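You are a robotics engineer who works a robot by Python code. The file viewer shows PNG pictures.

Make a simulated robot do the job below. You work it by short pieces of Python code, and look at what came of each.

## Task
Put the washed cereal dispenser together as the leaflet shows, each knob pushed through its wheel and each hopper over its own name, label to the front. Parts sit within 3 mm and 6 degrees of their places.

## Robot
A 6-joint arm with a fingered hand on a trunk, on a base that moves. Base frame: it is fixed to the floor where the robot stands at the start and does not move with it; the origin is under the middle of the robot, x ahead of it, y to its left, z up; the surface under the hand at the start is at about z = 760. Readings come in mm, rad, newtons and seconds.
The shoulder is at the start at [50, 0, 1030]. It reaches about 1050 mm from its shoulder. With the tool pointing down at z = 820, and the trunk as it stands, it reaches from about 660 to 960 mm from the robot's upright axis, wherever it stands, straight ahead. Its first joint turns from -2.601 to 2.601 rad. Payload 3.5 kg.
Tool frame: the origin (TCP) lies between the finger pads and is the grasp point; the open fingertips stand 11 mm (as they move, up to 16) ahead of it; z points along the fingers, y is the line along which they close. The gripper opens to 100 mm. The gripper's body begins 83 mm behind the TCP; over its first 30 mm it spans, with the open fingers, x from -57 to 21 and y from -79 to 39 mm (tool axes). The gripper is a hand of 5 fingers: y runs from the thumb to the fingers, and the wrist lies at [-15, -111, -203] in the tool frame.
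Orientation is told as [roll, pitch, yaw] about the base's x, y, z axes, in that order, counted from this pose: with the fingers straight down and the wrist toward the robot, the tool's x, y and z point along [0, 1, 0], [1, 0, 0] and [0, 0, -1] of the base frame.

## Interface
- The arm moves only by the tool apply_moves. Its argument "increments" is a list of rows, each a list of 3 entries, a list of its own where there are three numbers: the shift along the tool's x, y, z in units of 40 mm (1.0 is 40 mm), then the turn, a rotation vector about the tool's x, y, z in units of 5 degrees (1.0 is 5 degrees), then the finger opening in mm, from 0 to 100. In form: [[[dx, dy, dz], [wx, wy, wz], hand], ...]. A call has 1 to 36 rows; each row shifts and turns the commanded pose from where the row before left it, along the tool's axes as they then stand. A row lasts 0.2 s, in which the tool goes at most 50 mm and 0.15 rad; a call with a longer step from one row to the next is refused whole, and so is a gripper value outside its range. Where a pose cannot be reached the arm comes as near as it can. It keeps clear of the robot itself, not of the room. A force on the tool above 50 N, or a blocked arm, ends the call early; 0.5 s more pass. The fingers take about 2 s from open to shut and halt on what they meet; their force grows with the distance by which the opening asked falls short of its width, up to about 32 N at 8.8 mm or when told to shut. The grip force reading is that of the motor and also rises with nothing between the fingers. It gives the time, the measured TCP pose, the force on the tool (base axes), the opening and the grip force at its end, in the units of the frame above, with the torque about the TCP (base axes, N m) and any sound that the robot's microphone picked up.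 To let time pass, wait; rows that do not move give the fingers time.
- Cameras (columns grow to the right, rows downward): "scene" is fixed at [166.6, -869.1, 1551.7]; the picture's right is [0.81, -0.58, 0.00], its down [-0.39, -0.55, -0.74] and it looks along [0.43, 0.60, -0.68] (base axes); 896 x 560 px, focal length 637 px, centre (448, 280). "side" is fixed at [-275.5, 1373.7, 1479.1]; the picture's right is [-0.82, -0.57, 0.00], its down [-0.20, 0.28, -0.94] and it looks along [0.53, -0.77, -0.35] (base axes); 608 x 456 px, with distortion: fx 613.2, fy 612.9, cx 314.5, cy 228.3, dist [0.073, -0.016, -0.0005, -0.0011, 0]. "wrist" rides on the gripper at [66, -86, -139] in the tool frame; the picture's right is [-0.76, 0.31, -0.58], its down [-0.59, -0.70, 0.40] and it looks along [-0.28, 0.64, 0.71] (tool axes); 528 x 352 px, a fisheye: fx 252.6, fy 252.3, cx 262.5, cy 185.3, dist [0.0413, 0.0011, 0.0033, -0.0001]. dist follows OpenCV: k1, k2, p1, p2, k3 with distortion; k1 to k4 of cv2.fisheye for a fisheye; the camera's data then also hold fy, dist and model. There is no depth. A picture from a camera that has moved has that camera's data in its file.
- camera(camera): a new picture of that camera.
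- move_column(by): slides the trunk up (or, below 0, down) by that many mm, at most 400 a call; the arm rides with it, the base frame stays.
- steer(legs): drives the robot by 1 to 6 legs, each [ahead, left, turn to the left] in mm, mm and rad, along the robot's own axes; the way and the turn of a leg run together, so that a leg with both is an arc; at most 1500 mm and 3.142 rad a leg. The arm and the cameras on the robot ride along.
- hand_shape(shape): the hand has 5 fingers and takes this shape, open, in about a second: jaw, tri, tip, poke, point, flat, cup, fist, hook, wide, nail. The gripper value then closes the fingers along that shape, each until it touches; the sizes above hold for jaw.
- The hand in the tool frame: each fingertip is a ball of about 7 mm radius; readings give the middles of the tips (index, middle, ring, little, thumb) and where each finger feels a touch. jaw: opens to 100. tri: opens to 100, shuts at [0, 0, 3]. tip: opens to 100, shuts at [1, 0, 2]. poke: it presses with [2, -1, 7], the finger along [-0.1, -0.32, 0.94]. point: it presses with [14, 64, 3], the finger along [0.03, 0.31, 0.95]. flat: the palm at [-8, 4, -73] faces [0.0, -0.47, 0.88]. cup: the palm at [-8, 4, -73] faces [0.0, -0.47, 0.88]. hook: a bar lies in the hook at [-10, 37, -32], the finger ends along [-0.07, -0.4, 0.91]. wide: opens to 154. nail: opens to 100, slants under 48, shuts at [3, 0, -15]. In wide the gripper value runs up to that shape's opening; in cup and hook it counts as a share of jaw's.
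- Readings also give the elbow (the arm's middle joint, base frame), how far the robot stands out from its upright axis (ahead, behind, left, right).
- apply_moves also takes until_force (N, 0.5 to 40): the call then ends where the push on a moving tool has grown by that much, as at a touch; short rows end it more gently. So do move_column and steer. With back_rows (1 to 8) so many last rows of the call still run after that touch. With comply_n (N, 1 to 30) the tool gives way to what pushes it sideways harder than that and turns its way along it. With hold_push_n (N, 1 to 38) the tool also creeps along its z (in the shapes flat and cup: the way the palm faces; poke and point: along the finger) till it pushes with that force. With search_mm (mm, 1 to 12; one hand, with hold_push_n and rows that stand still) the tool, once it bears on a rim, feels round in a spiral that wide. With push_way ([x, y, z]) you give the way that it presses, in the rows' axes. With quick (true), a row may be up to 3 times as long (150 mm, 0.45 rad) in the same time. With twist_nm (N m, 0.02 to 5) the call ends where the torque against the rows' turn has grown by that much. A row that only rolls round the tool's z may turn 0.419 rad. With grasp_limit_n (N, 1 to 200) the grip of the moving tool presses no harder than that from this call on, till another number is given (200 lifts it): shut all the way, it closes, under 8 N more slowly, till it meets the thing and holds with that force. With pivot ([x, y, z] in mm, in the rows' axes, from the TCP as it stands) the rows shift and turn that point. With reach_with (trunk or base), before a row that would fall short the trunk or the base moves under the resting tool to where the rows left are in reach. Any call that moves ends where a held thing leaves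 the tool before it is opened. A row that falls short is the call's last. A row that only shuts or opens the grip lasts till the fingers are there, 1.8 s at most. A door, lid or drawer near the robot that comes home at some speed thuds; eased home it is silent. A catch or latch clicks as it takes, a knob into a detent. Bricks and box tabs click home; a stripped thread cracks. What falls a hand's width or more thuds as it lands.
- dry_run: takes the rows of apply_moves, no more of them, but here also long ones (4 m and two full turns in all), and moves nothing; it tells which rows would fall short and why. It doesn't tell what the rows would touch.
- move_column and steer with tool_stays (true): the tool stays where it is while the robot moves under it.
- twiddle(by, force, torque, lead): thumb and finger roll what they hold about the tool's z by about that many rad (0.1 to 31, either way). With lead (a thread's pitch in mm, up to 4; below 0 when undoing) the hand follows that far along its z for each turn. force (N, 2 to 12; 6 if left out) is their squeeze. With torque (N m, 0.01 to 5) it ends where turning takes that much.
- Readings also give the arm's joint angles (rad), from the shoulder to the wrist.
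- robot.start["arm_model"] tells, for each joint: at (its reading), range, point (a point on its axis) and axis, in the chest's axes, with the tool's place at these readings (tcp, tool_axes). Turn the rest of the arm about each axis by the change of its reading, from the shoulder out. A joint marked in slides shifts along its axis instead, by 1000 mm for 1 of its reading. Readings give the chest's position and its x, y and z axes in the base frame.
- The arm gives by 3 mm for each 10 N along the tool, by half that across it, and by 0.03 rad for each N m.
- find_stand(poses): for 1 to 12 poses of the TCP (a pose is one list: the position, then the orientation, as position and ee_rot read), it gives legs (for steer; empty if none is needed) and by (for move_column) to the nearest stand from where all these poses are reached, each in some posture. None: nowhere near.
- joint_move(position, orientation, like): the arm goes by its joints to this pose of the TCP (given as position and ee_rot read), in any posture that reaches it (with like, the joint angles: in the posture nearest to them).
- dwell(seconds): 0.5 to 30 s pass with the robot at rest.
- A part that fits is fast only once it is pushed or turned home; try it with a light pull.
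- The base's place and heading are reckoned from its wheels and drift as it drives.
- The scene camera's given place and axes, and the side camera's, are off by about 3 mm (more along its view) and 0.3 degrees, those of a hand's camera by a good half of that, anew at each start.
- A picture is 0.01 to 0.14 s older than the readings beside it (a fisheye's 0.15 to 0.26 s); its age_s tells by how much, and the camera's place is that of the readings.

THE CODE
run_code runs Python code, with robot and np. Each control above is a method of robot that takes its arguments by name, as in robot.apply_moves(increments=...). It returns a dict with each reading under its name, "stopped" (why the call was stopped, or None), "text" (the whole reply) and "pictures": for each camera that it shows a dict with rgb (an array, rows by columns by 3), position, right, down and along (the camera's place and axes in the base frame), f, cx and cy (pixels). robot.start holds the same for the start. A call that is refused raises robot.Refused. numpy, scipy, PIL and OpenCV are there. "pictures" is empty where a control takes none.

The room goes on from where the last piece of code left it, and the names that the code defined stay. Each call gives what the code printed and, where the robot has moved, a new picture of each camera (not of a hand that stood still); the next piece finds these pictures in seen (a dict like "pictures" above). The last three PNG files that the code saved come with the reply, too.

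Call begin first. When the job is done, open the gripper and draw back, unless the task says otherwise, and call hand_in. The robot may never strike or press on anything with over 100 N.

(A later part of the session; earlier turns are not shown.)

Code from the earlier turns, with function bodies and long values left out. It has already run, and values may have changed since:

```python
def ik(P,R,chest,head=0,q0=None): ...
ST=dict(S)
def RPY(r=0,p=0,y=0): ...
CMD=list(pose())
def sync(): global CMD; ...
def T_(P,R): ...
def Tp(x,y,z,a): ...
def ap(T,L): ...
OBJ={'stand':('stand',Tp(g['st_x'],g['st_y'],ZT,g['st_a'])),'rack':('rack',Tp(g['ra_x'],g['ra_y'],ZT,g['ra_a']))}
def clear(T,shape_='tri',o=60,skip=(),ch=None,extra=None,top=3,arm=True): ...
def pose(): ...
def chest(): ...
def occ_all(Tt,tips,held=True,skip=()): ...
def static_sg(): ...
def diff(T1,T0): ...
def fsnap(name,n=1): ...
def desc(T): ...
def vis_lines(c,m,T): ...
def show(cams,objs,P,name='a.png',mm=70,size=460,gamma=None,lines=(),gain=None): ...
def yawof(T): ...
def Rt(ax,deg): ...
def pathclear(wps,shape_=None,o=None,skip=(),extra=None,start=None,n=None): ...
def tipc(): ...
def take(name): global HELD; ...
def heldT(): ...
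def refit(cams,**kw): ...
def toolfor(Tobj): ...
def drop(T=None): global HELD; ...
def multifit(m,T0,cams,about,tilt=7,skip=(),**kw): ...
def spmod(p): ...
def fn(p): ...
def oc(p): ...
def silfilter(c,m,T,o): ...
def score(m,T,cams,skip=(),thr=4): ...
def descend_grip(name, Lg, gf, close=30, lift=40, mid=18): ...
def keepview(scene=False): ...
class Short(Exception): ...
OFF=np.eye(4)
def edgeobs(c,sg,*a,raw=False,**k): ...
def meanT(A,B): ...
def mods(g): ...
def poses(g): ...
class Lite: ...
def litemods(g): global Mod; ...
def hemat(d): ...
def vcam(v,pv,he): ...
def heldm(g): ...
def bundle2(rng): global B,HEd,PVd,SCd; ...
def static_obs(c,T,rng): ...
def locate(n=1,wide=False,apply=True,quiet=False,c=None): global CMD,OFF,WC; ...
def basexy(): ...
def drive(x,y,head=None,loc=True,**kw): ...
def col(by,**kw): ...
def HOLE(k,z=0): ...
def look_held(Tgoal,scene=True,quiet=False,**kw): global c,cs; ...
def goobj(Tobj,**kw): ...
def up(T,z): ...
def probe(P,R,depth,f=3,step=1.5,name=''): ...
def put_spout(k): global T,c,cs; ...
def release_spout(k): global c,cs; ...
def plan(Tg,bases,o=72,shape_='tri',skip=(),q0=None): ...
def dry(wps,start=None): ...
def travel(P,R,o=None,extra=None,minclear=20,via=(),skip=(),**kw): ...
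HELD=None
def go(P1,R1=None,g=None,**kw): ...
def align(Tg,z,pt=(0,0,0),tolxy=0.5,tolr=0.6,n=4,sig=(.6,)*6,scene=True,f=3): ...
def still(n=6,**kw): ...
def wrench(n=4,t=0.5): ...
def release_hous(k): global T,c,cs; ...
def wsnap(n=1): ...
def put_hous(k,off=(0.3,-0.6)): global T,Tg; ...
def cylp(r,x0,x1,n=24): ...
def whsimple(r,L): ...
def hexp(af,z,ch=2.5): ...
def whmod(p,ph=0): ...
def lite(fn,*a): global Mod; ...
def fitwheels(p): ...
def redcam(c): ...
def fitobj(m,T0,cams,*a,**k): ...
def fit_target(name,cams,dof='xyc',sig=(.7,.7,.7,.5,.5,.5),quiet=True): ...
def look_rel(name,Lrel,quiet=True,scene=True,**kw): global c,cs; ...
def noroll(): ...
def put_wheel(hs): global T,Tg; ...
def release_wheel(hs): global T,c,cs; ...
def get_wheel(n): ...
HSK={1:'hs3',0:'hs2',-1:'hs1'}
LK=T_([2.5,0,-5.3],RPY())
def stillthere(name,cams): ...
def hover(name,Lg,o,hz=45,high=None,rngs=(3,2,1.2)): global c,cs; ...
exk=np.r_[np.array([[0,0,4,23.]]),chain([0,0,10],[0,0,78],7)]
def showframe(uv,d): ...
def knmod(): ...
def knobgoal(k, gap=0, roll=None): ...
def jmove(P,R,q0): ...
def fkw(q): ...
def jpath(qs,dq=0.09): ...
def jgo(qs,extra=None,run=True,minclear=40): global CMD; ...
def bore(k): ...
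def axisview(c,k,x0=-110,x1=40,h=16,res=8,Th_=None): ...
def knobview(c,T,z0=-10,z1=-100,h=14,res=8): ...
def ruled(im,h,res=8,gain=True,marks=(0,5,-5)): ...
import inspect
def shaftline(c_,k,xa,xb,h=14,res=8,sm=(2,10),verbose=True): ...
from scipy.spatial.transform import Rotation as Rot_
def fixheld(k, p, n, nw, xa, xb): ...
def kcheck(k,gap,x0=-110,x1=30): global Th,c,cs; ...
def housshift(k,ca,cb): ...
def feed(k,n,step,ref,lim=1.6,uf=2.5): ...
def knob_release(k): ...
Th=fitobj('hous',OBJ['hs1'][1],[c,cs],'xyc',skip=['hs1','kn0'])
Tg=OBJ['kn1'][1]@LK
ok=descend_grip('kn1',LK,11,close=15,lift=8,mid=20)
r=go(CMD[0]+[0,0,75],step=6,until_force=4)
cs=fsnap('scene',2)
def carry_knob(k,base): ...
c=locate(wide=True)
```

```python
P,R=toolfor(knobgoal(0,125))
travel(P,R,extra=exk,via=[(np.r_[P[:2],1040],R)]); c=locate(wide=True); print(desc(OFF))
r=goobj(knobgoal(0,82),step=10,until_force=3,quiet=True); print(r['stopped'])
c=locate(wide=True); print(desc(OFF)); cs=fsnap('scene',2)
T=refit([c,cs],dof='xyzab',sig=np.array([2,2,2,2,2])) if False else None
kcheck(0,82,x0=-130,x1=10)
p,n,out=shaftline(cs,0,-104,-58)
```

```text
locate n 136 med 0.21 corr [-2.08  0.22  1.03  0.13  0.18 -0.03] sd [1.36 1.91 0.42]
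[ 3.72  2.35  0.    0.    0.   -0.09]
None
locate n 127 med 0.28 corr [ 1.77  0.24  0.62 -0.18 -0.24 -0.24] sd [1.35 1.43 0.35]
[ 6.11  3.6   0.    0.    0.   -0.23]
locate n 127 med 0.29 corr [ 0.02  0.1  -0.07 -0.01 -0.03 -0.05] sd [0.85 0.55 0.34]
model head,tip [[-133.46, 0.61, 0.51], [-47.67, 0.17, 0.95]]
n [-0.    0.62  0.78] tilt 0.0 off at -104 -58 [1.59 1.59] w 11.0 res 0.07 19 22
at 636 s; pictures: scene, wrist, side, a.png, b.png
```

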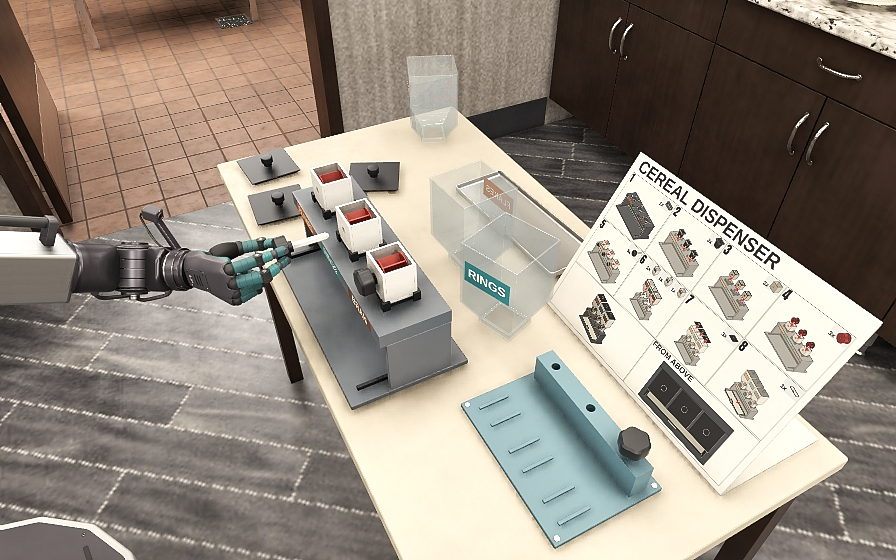

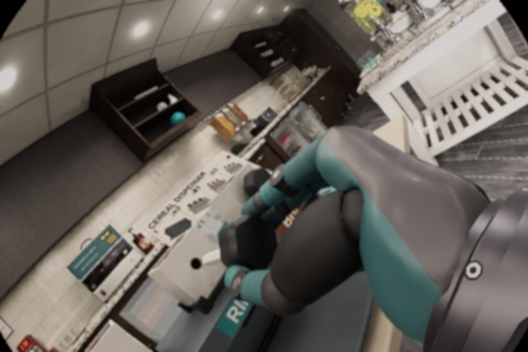

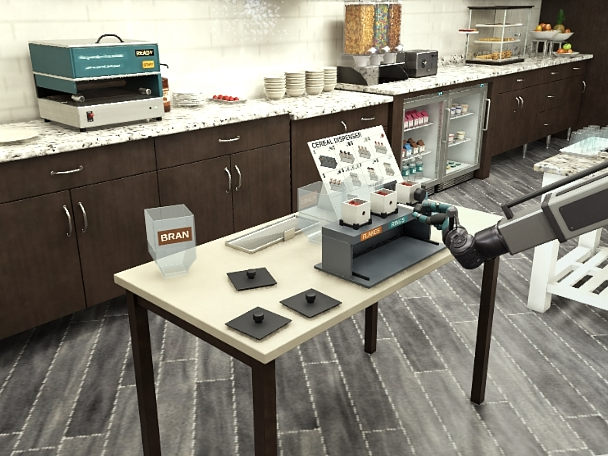

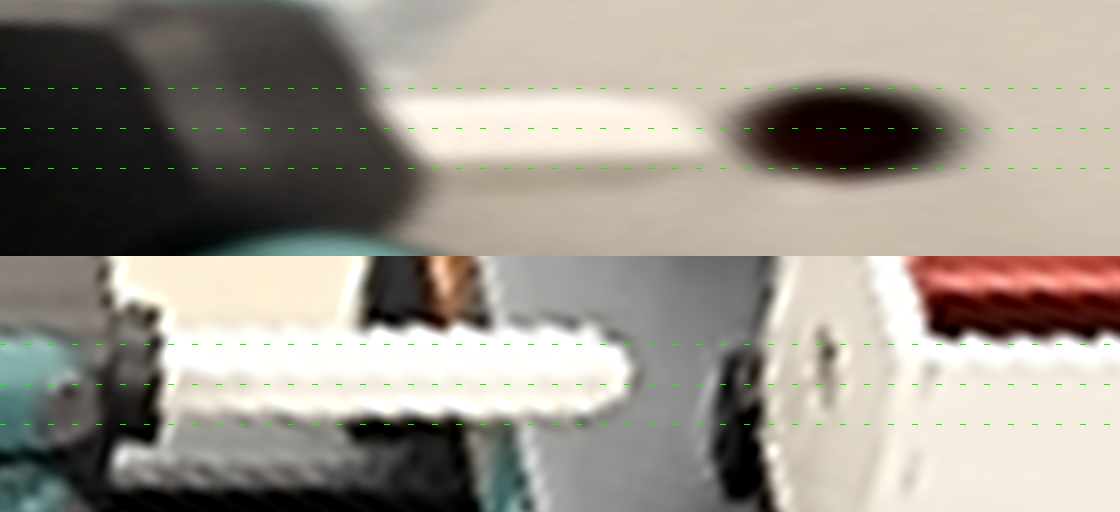

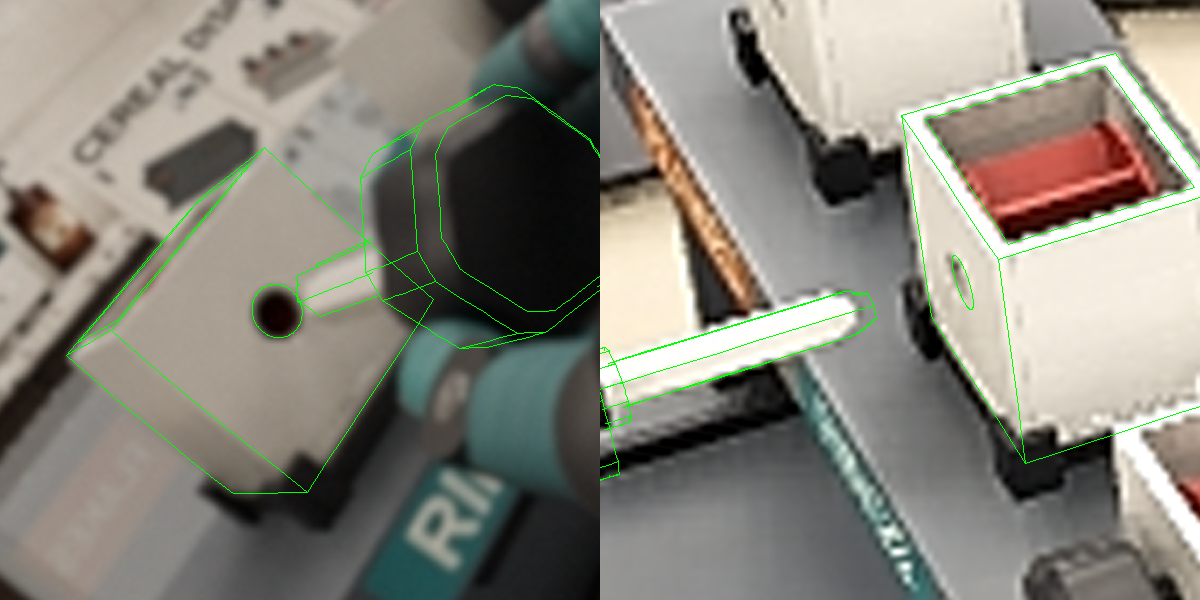

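```python
OFF=Tp(2.4,1.8,0,-0.15); sync(); c=locate(2); cs=fsnap('scene',3)
print(ap(np.linalg.inv(Th)@heldT(),[[0,0,0],[0,0,-85.8]])-[0,0,30.9])
T=fitobj('knobf',heldT(),[c,cs],'xyzabc',sig=(3,3,3,6,3,3)); 
L=np.linalg.inv(Th)@T; print(ap(L,[[0,0,0],[0,0,-85.8]])-[0,0,30.9], diff(T,knobgoal(0,82)))
show([c,cs],[('knobf',T)],ap(T,[0,0,-30]),'b.png',mm=60,size=700,lines=bore(0),gamma=0.7)
```

```text
locate n 128 med 0.24 corr [ 1.02  1.59  0.87  0.11 -0.1   0.11] sd [0.89 0.57 0.34]
[[-135.61    0.16    0.7 ]
 [ -49.81   -0.03    1.17]]
fit knobf d [-2.96  1.98 -0.47 -0.65 -2.14 -2.54] sd [0.42 0.37 0.21 1.96 0.52 0.54] [(30, 0.22), (72, 0.29)]
[[-138.76    2.87   -0.78]
 [ -53.13   -1.1     3.  ]] [-3.13  3.34 -0.78 -0.88 -2.42 -2.66]
at 637 s; pictures: scene, wrist, side, b.png
```

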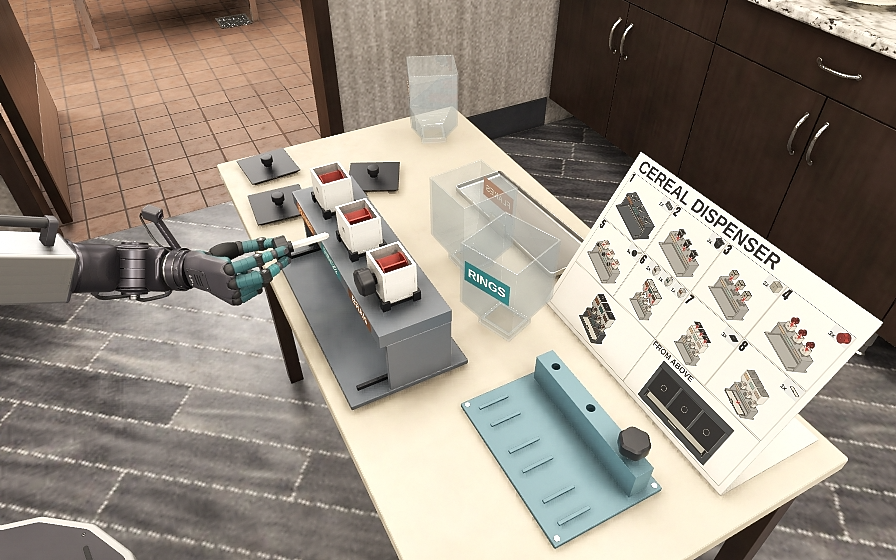

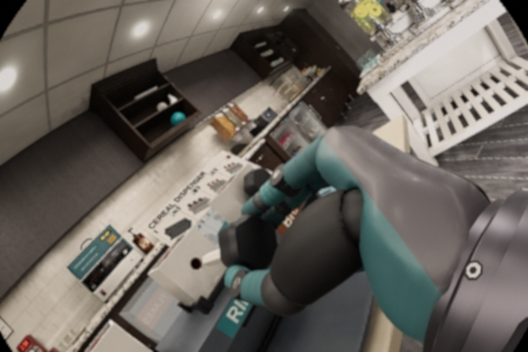

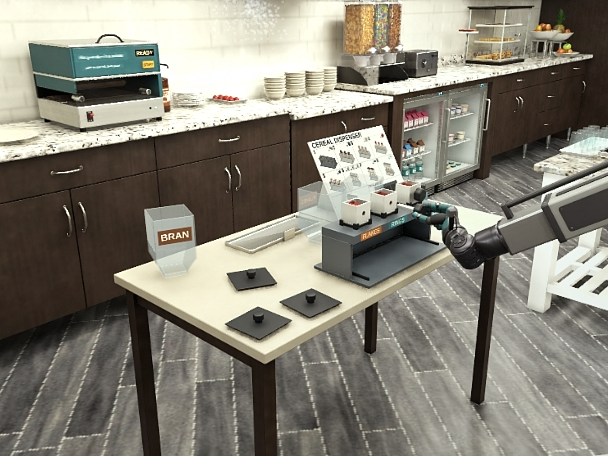

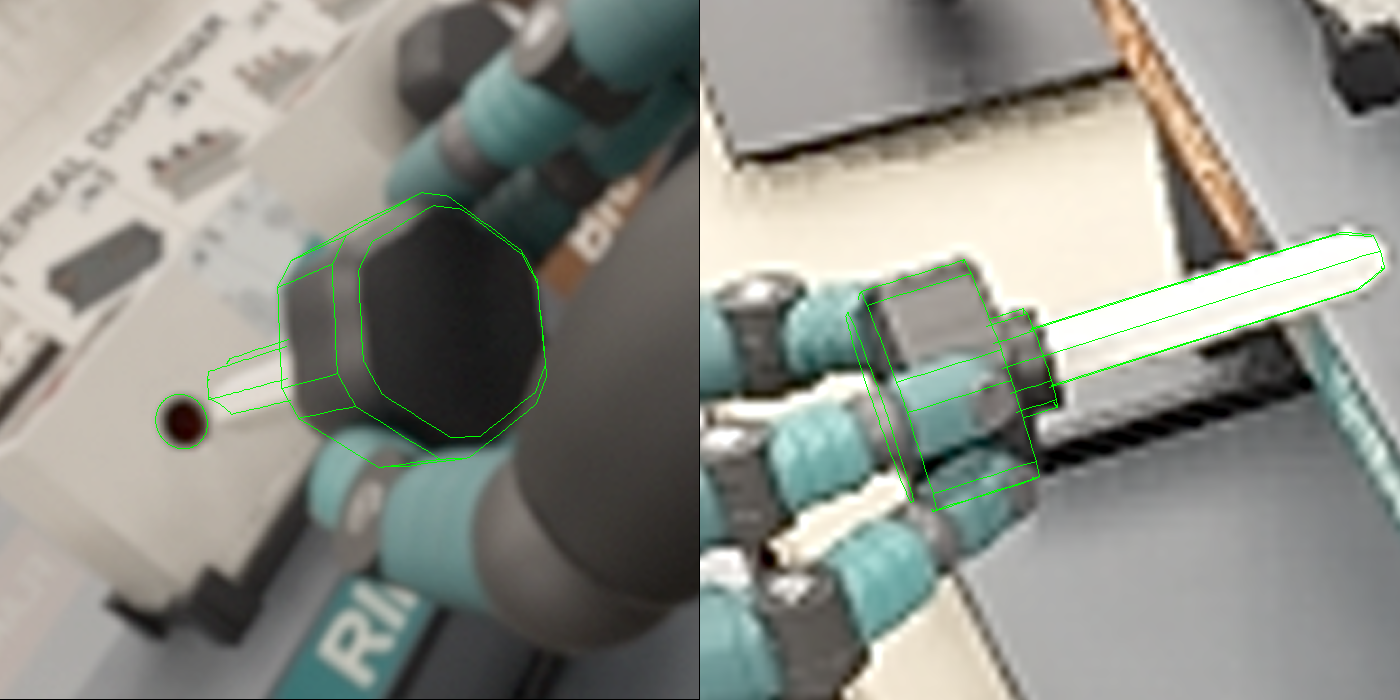

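```python
def setheld(k,xh,head,tip):
    Th_=OBJ[HSK[k]][1]; nw=axisview(c,k)[1]; ns=axisview(cs,k)[1]; M=np.array([nw[1:],ns[1:]])
    L=np.linalg.inv(Th_)@heldT(); A,B=ap(L,[[0,0,0],[0,0,-85.8]])-[0,0,30.9]
    A2=np.r_[xh,np.linalg.solve(M,head)]; B2=np.r_[xh+85.8,np.linalg.solve(M,tip)]
    a=(B-A)/np.linalg.norm(B-A); b=(B2-A2)/np.linalg.norm(B2-A2); w=np.cross(a,b)
    L2=L.copy(); L2[:3,:3]=Rot_.from_rotvec(w).as_matrix()@L[:3,:3]; L2[:3,3]=A2+[0,0,30.9]
    HELD[2]=np.linalg.inv(T_(*CMD))@Th_@L2; print('head',A2.round(2),'shift',(A2-A).round(2),'tip',B2.round(2),'shift',(B2-B).round(2))
setheld(0,-138,[-2.15,0.9],[-0.85,0.9])
r=goobj(knobgoal(0,67),step=4,until_force=3,quiet=True); print(r['stopped'])
kcheck(0,67)
p,n,out=shaftline(cs,0,-89,-44)
```

```text
head [-138.      2.69   -0.99] shift [-2.39  2.53 -1.69] tip [-52.2    1.58  -0.11] shift [-2.39  1.61 -1.28]
None
locate n 120 med 0.35 corr [1.15 0.41 0.02 0.07 0.17 0.24] sd [0.94 0.54 0.31]
model head,tip [[-119.15, 0.54, 0.04], [-33.35, 0.9, -0.22]]
n [-0.    0.62  0.78] tilt -0.13 off at -89 -44 [1.17 1.07] w 10.75 res 0.04 22 22
at 639 s; pictures: scene, wrist, side, a.png, b.png
```

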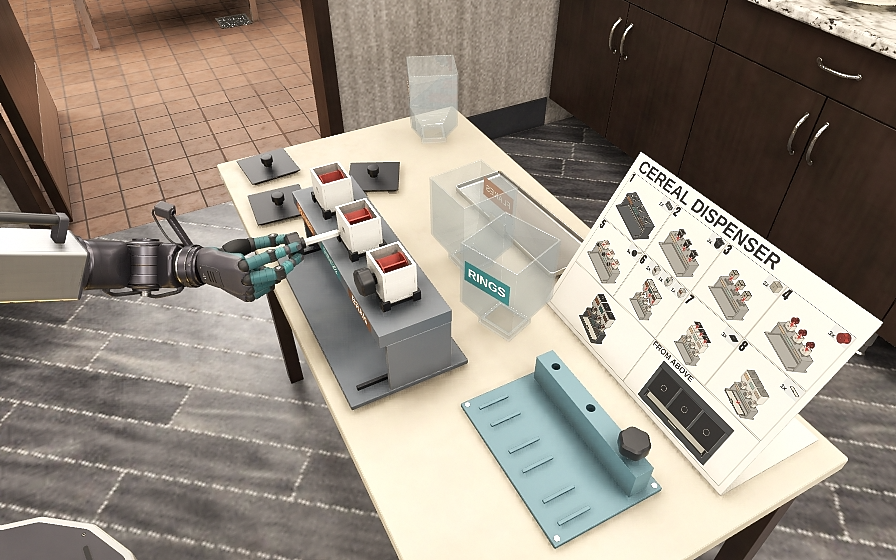

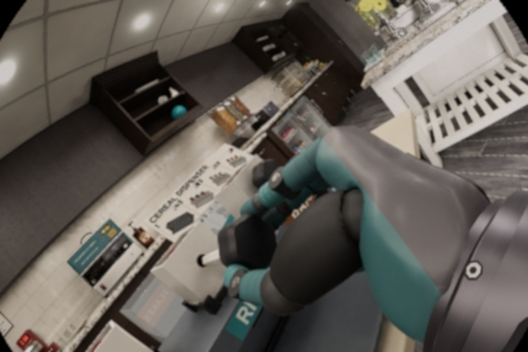

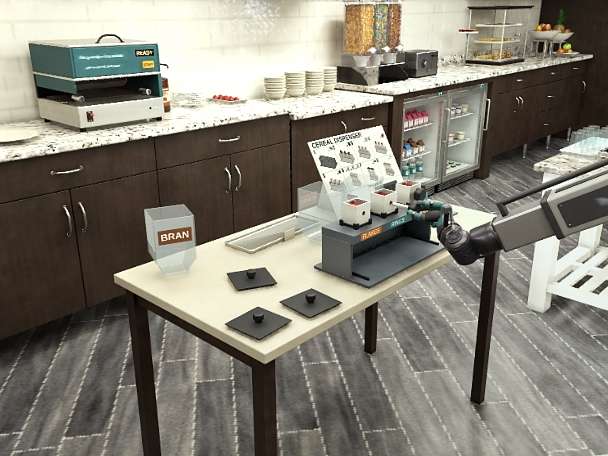

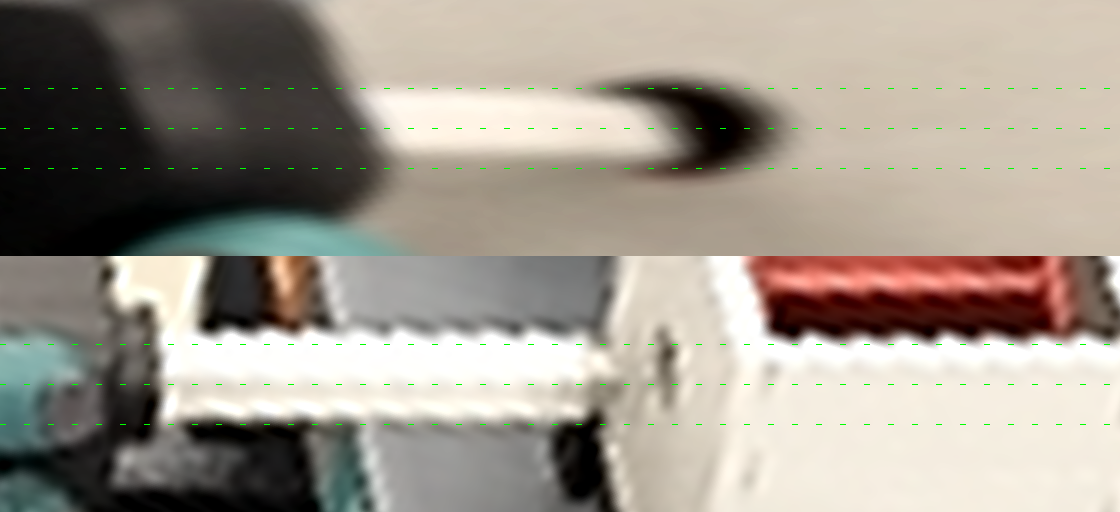

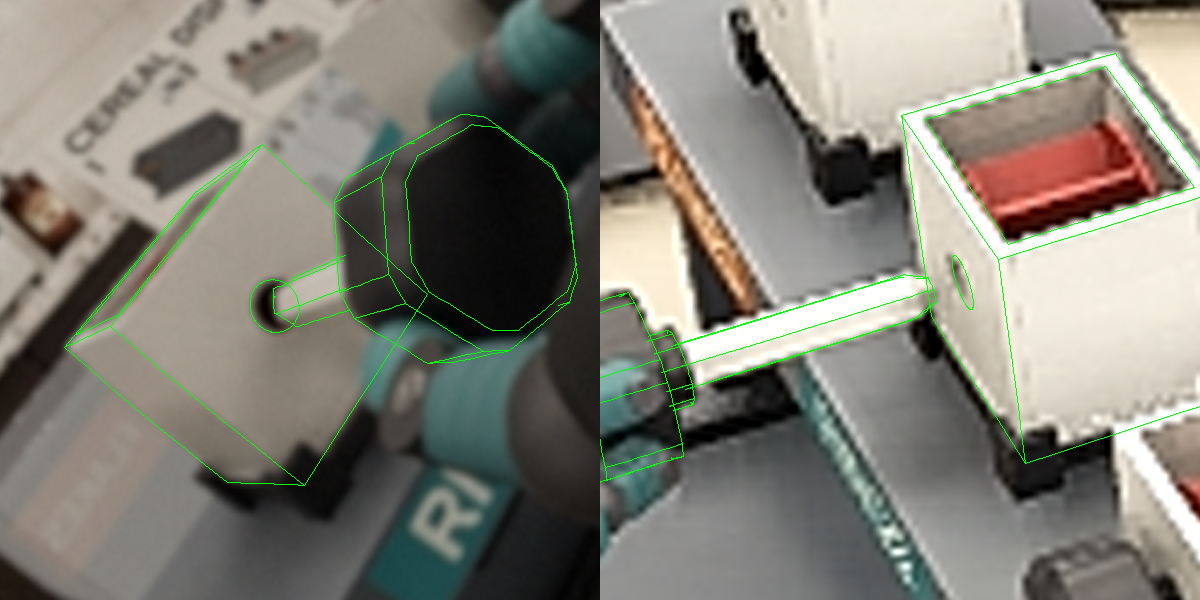

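```python
def nudge(k,w,s):
    Th_=OBJ[HSK[k]][1]; nw=axisview(c,k)[1]; ns=axisview(cs,k)[1]; d=np.r_[0,np.linalg.solve(np.array([nw[1:],ns[1:]]),[w,s])]
    print('nudge',d.round(2)); return go(CMD[0]+Th_[:3,:3]@d,step=2,quiet=True)
nudge(0,0.6,-0.1)
REF=cs
ok=feed(0,4,2.6,REF)
kcheck(0,55)
p,n,out=shaftline(cs,0,-78,-42)
```

```text
nudge [ 0.   -0.59  0.34]
0 gap 63.3 F [-0.1 -0.4  0. ] stop None hs [[0.0, 0.0], [0.0, 0.0], [0.0, 0.0]]
1 gap 60.7 F [0.3 0.5 0.4] stop None hs [[0.0, 0.0], [0.0, 0.0], [0.0, 0.0]]
2 gap 58.1 F [0.  0.3 0.2] stop None hs [[0.0, 0.0], [0.0, 0.0], [0.0, 0.0]]
3 gap 55.5 F [0.3 0.3 0. ] stop None hs [[-0.3, 0.0], [0.0, 0.0], [0.0, 0.0]]
locate n 120 med 0.31 corr [-0.15  0.88  0.67  0.06  0.    0.02] sd [0.95 0.51 0.29]
model head,tip [[-109.01, 0.8, 1.06], [-23.22, 1.2, 0.78]]
n [-0.    0.62  0.78] tilt -0.04 off at -78 -42 [1.76 1.73] w 10.625 res 0.04 17 17
at 642 s; pictures: scene, wrist, side, a.png, b.png
```

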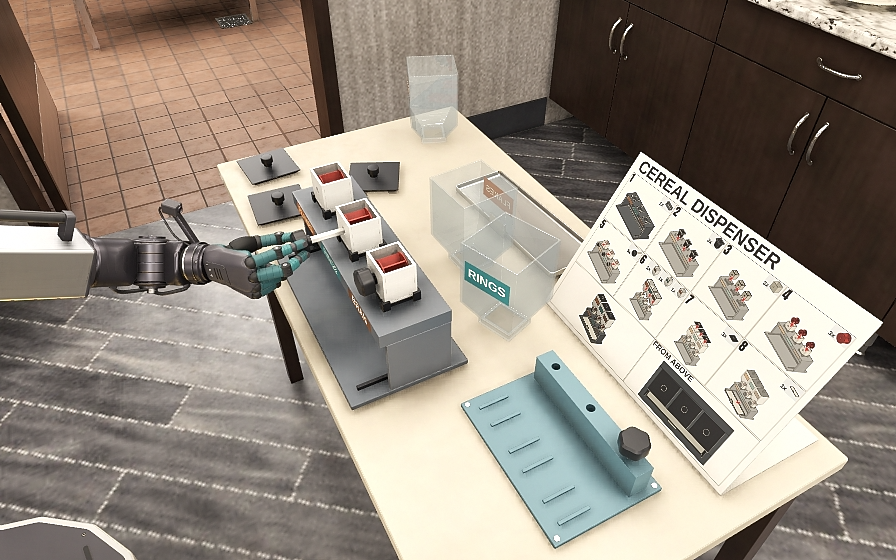

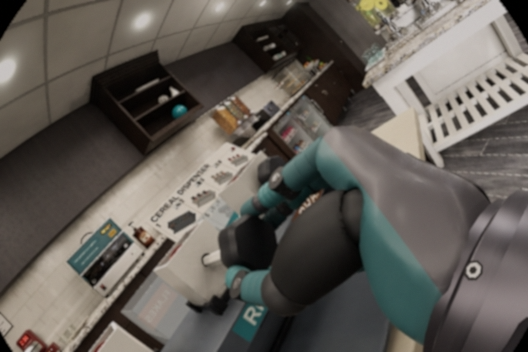

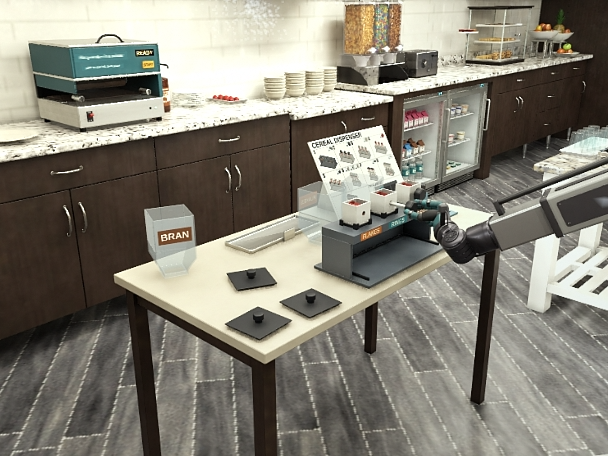

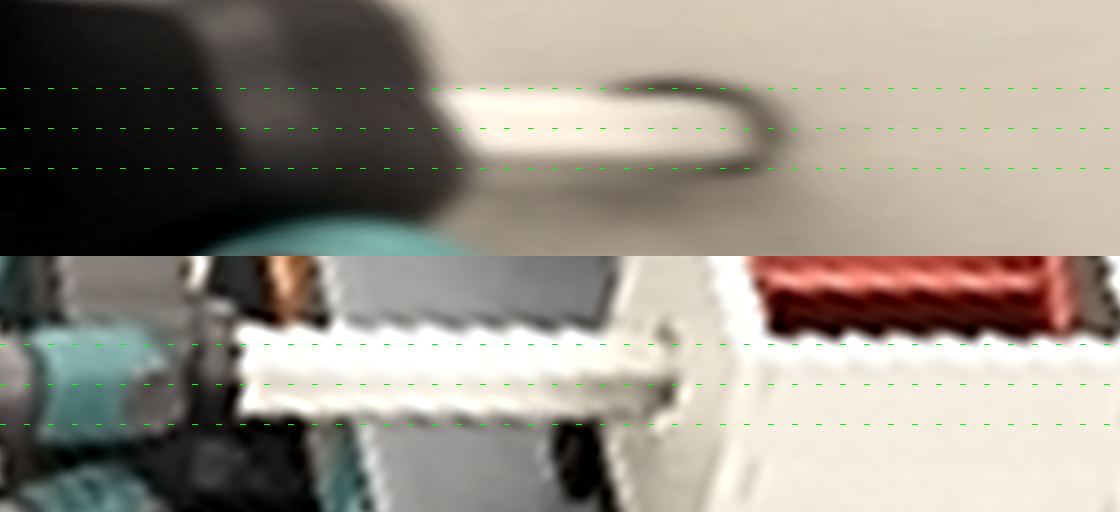

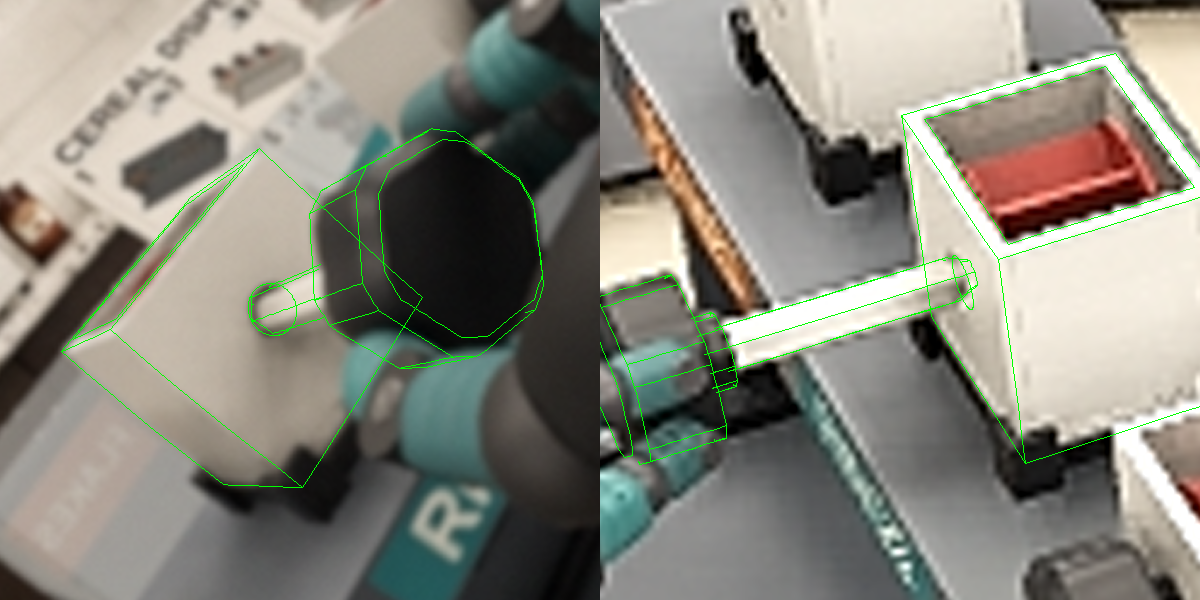

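```python
nudge(0,0.5,-0.8)
ok=feed(0,6,2.5,REF)
kcheck(0,40)
p,n,out=shaftline(cs,0,-62,-40)
```

```text
nudge [ 0.   -1.14 -0.12]
0 gap 53.3 F [ 0.2 -0.1 -0.2] stop None hs [[-0.3, 0.0], [0.0, 0.0], [0.0, 0.0]]
1 gap 50.8 F [-0.6  0.2  0.2] stop None hs [[0.0, 0.0], [0.0, 0.0], [0.0, 0.0]]
2 gap 48.3 F [-0.1  0.6 -0.8] stop None hs [[0.3, 0.0], [0.0, 0.0], [0.0, 0.0]]
3 gap 45.8 F [-1.3 -0.4  0.2] stop None hs [[0.3, 0.0], [0.0, 0.0], [0.0, 0.0]]
4 gap 43.3 F [-0.3 -0.1 -0.6] stop None hs [[0.3, 0.0], [0.0, 0.0], [0.0, 0.0]]
5 gap 40.8 F [ 0.5  0.2 -0.2] stop None hs [[0.3, 0.0], [0.0, 0.0], [0.0, 0.0]]
locate n 116 med 0.36 corr [-0.09 -0.4  -0.98  0.01  0.04 -0.02] sd [0.92 0.48 0.26]
model head,tip [[-94.05, -0.74, -0.03], [-8.25, -0.38, -0.37]]
n [-0.    0.62  0.78] tilt 0.44 off at -62 -40 [0.87 1.04] w 10.625 res 0.04 10 10
at 647 s; pictures: scene, wrist, side, a.png, b.png
```

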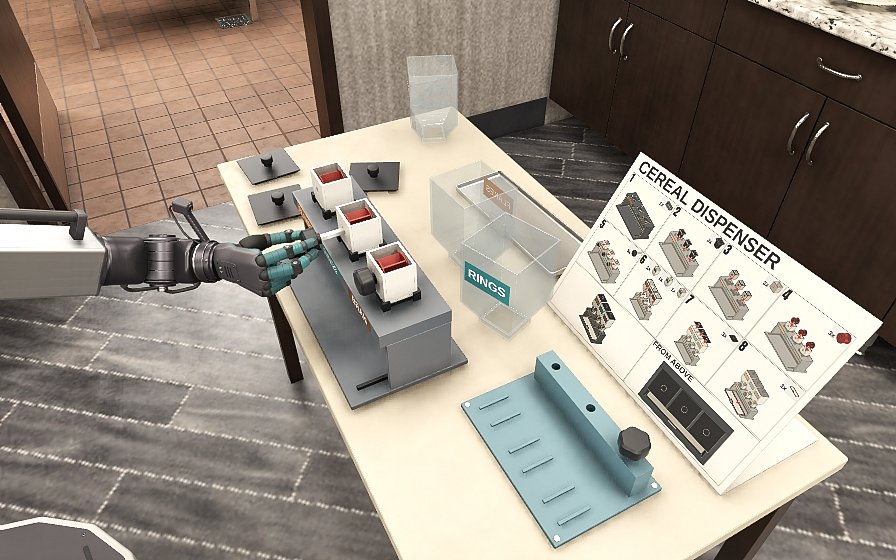

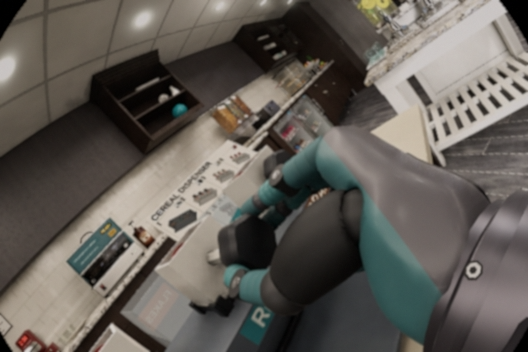

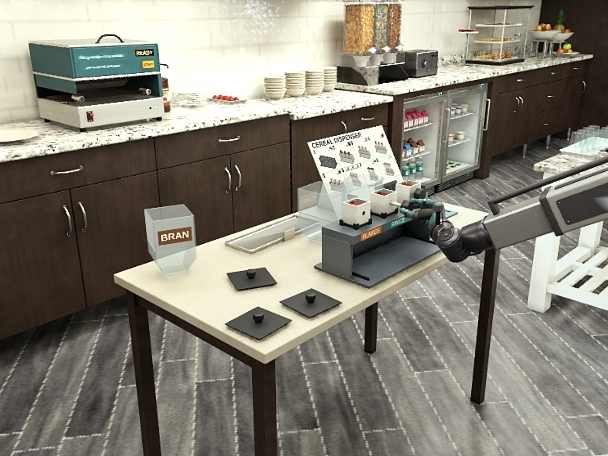

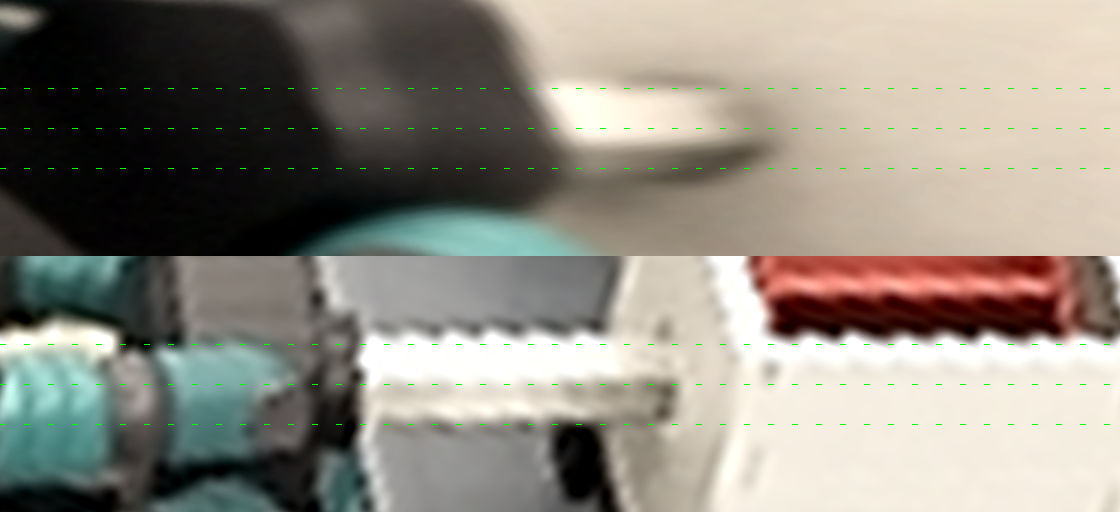

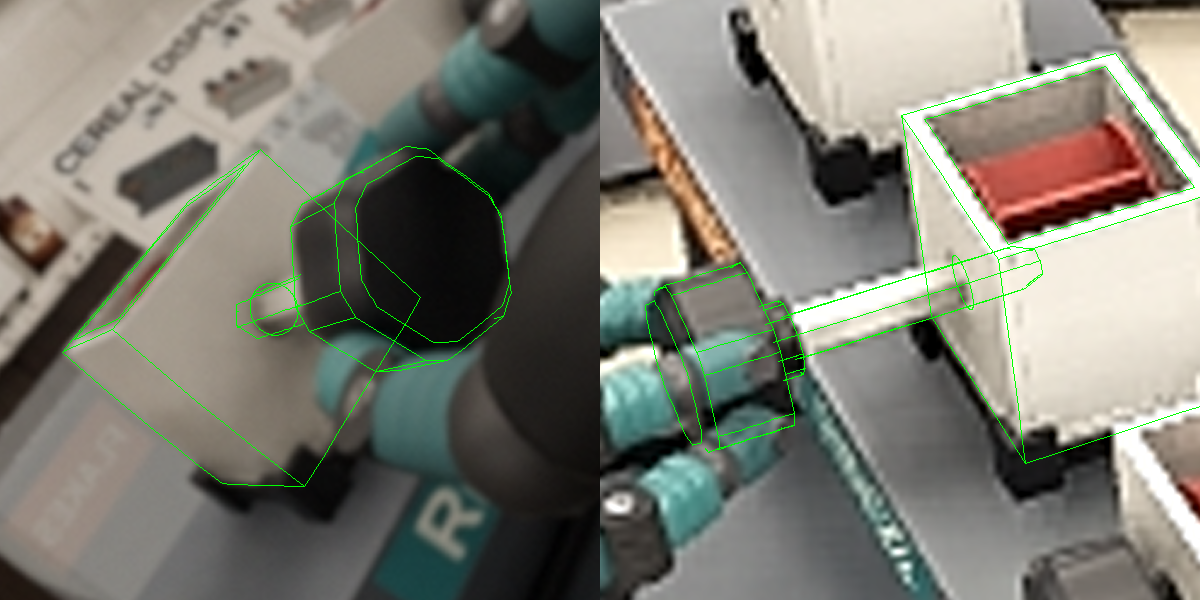

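```python
print(clear(T_(*toolfor(knobgoal(0,0))),'tri',28,skip=['hs2','wh1']))
ok=feed(0,6,4,REF)
if ok: ok=feed(0,6,2.2,REF)
kcheck(0,3,x0=-80,x1=60)
```

```text
[(12.9, 'stand', [-8, 22, 4]), (24.6, 'sp2', [-8, 22, 4]), (57.9, 'hs1', [-8, 33, -17])]
0 gap 36.9 F [-0.1 -0.3 -1.2] stop None hs [[0.3, 0.0], [0.0, 0.0], [0.3, 0.0]]
1 gap 32.9 F [0.5 0.1 0.5] stop None hs [[0.3, 0.0], [0.3, 0.0], [0.3, 0.0]]
2 gap 28.9 F [-0.3  0.9 -1.7] stop None hs [[0.3, 0.0], [0.3, 0.0], [0.3, 0.0]]
3 gap 24.9 F [-0.3 -0.3 -0.2] stop None hs [[0.3, 0.0], [0.3, 0.0], [0.3, 0.0]]
4 gap 20.9 F [-0.2  0.3 -0.5] stop None hs [[0.3, 0.0], [0.3, 0.0], [0.3, 0.0]]
5 gap 16.9 F [ 0.8 -0.5 -0.2] stop None hs [[0.3, 0.0], [0.3, 0.0], [0.3, 0.0]]
0 gap 14.7 F [-0.3  0.5 -1. ] stop None hs [[0.5, 0.0], [0.5, 0.0], [0.3, -0.3]]
1 gap 12.5 F [-0.5  0.8 -0.7] stop None hs [[0.5, 0.0], [0.3, -0.3], [0.3, -0.3]]
2 gap 10.3 F [-0.5  0.4 -0.5] stop None hs [[0.3, 0.0], [0.5, 0.0], [0.3, -0.3]]
3 gap 8.1 F [0.1 0.5 0.6] stop None hs [[0.3, 0.0], [0.5, 0.0], [0.3, -0.3]]
4 gap 5.9 F [0.4 0.  0. ] stop None hs [[4.4, -1.3], [0.5, 0.0], [0.3, -0.3]]
5 gap 3.7 F [-0.3 -0.4 -0.5] stop None hs [[4.4, -1.3], [0.5, 0.0], [0.3, -0.3]]
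locate n 112 med 0.42 corr [-0.02  0.59 -0.26  0.07 -0.07  0.  ] sd [0.86 0.38 0.21]
model head,tip [[-56.95, -0.16, -0.3], [28.85, 0.21, -0.54]]
at 656 s; pictures: scene, wrist, side, a.png, b.png
```

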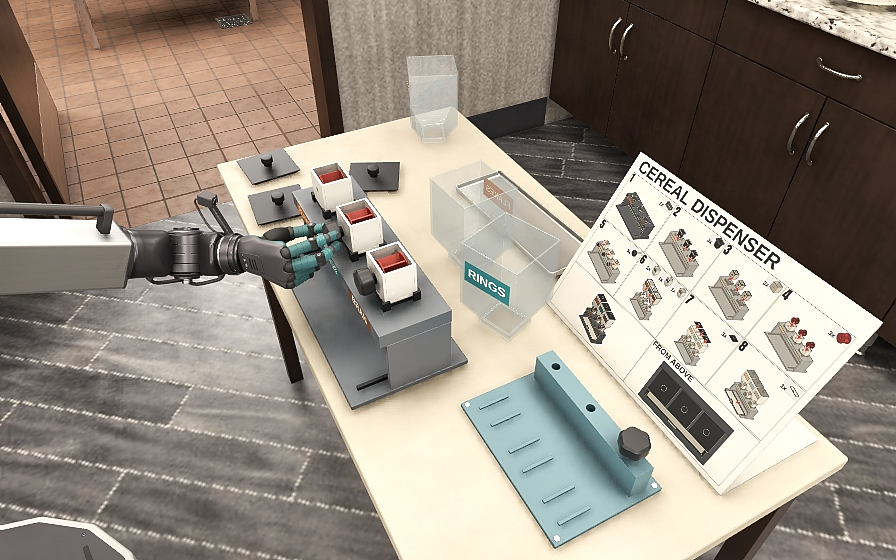

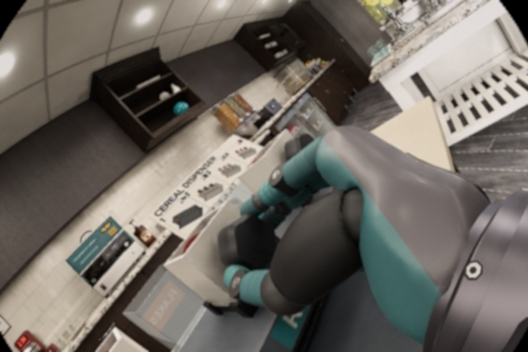

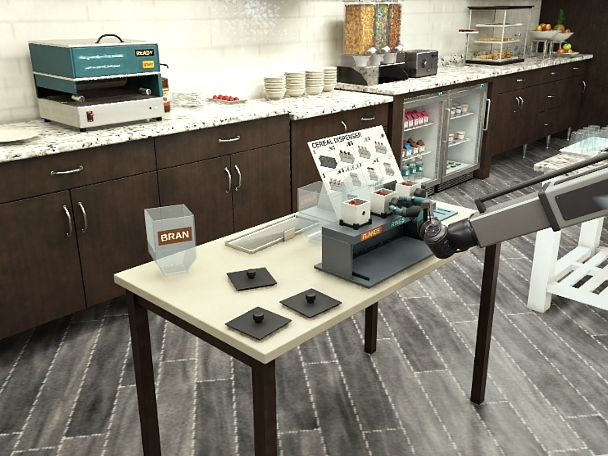

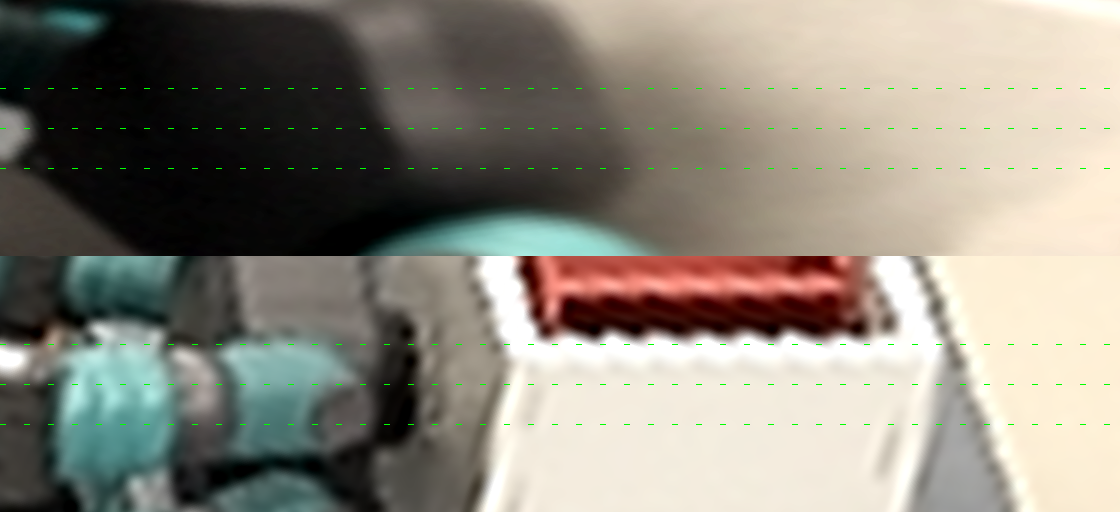

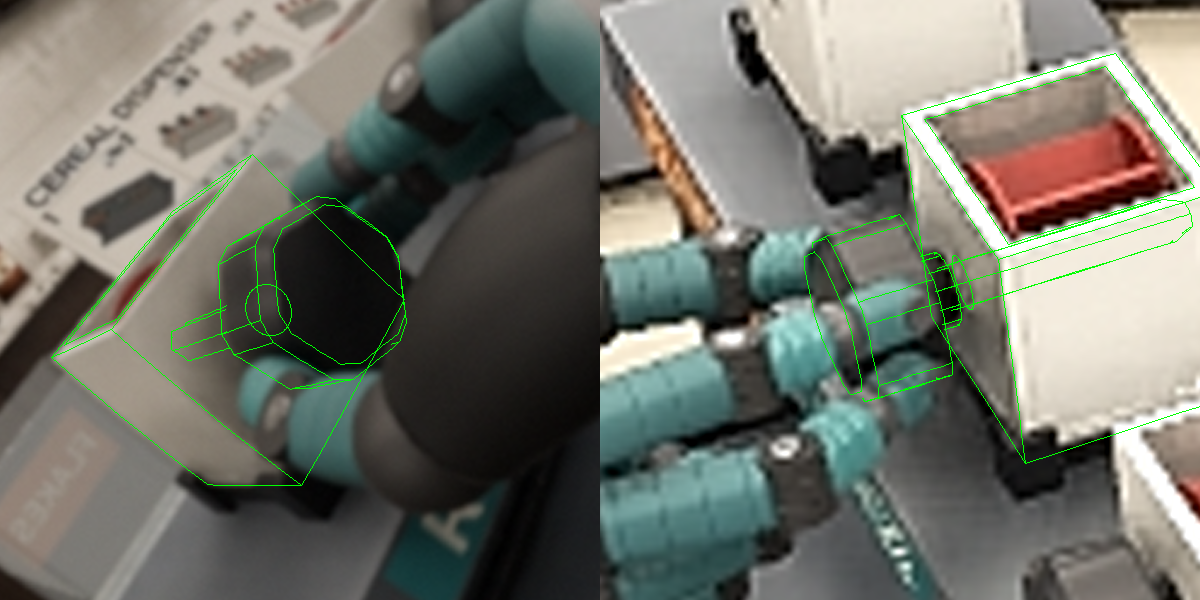

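```python
def pushhome(k,nmax=8):
    ax=OBJ[HSK[k]][1][:3,0]; F0=wrench()[0]; print('F0',F0)
    for i in range(nmax):
        ok=feed(k,1,1.0,REF,lim=2.0); F=wrench()[0]; f=-(F-F0)@ax; print('   push',f.round(2))
        if f>1.5 or not ok: return f
    return None
print(pushhome(0))
kcheck(0,0,x0=-80,x1=60)
```

```text
F0 [ 0.27  0.17 -0.53]
0 gap 2.8 F [-0.6 -0.1 -0.1] stop None hs [[4.4, -1.3], [0.5, 0.0], [0.3, -0.3]]
   push 0.13
0 gap 1.8 F [ 0.7 -0.1 -0.7] stop None hs [[4.7, -1.3], [0.5, 0.0], [0.3, -0.3]]
   push 0.35
0 gap 0.8 F [-0.3  0.7 -0.8] stop None hs [[0.0, 0.0], [0.8, 0.0], [0.5, -0.3]]
   push 0.66
stop stopped in row 1: the force on the tool changed by as much as was asked; the commanded pose now lies on the row's line, as far along as the tool got | p [473.4, -138.3, 939.8] rpy [ 89.4  -9.3 -97.1] | F [-1.5, 0.6, -0.3] T [0.0, -0.02, 0.0] | open 30.7 gf 10.9 | q [-0.087, 1.08, 0.0, 0.155, 1.108, 1.019, 0.52] | t 667.4
    touch: [[8.2, 10.9, 4.2], [-6.9, 11.7, 3.4], -, -, [-0.8, -26.8, 3.4]]
    err [ 1.07 -0.8  -1.84 -0.02  0.13 -0.03]
0 gap -1.4 F [-1.5  0.6 -0.3] stop stopped in row 1: the force on the tool changed by as much as was asked; the commanded pose now lies on the row's line, as far along as the tool got hs [[0.5, 0.0], [0.8, 0.0], [0.8, -0.3]]
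   push 1.22
1.222978031708366
locate n 95 med 0.36 corr [ 0.19  0.01  1.48  0.05 -0.06  0.05] sd [0.68 0.36 0.21]
model head,tip [[-51.59, -0.77, -0.64], [34.21, -0.38, -1.01]]
at 674 s; pictures: scene, wrist, side, a.png, b.png
```

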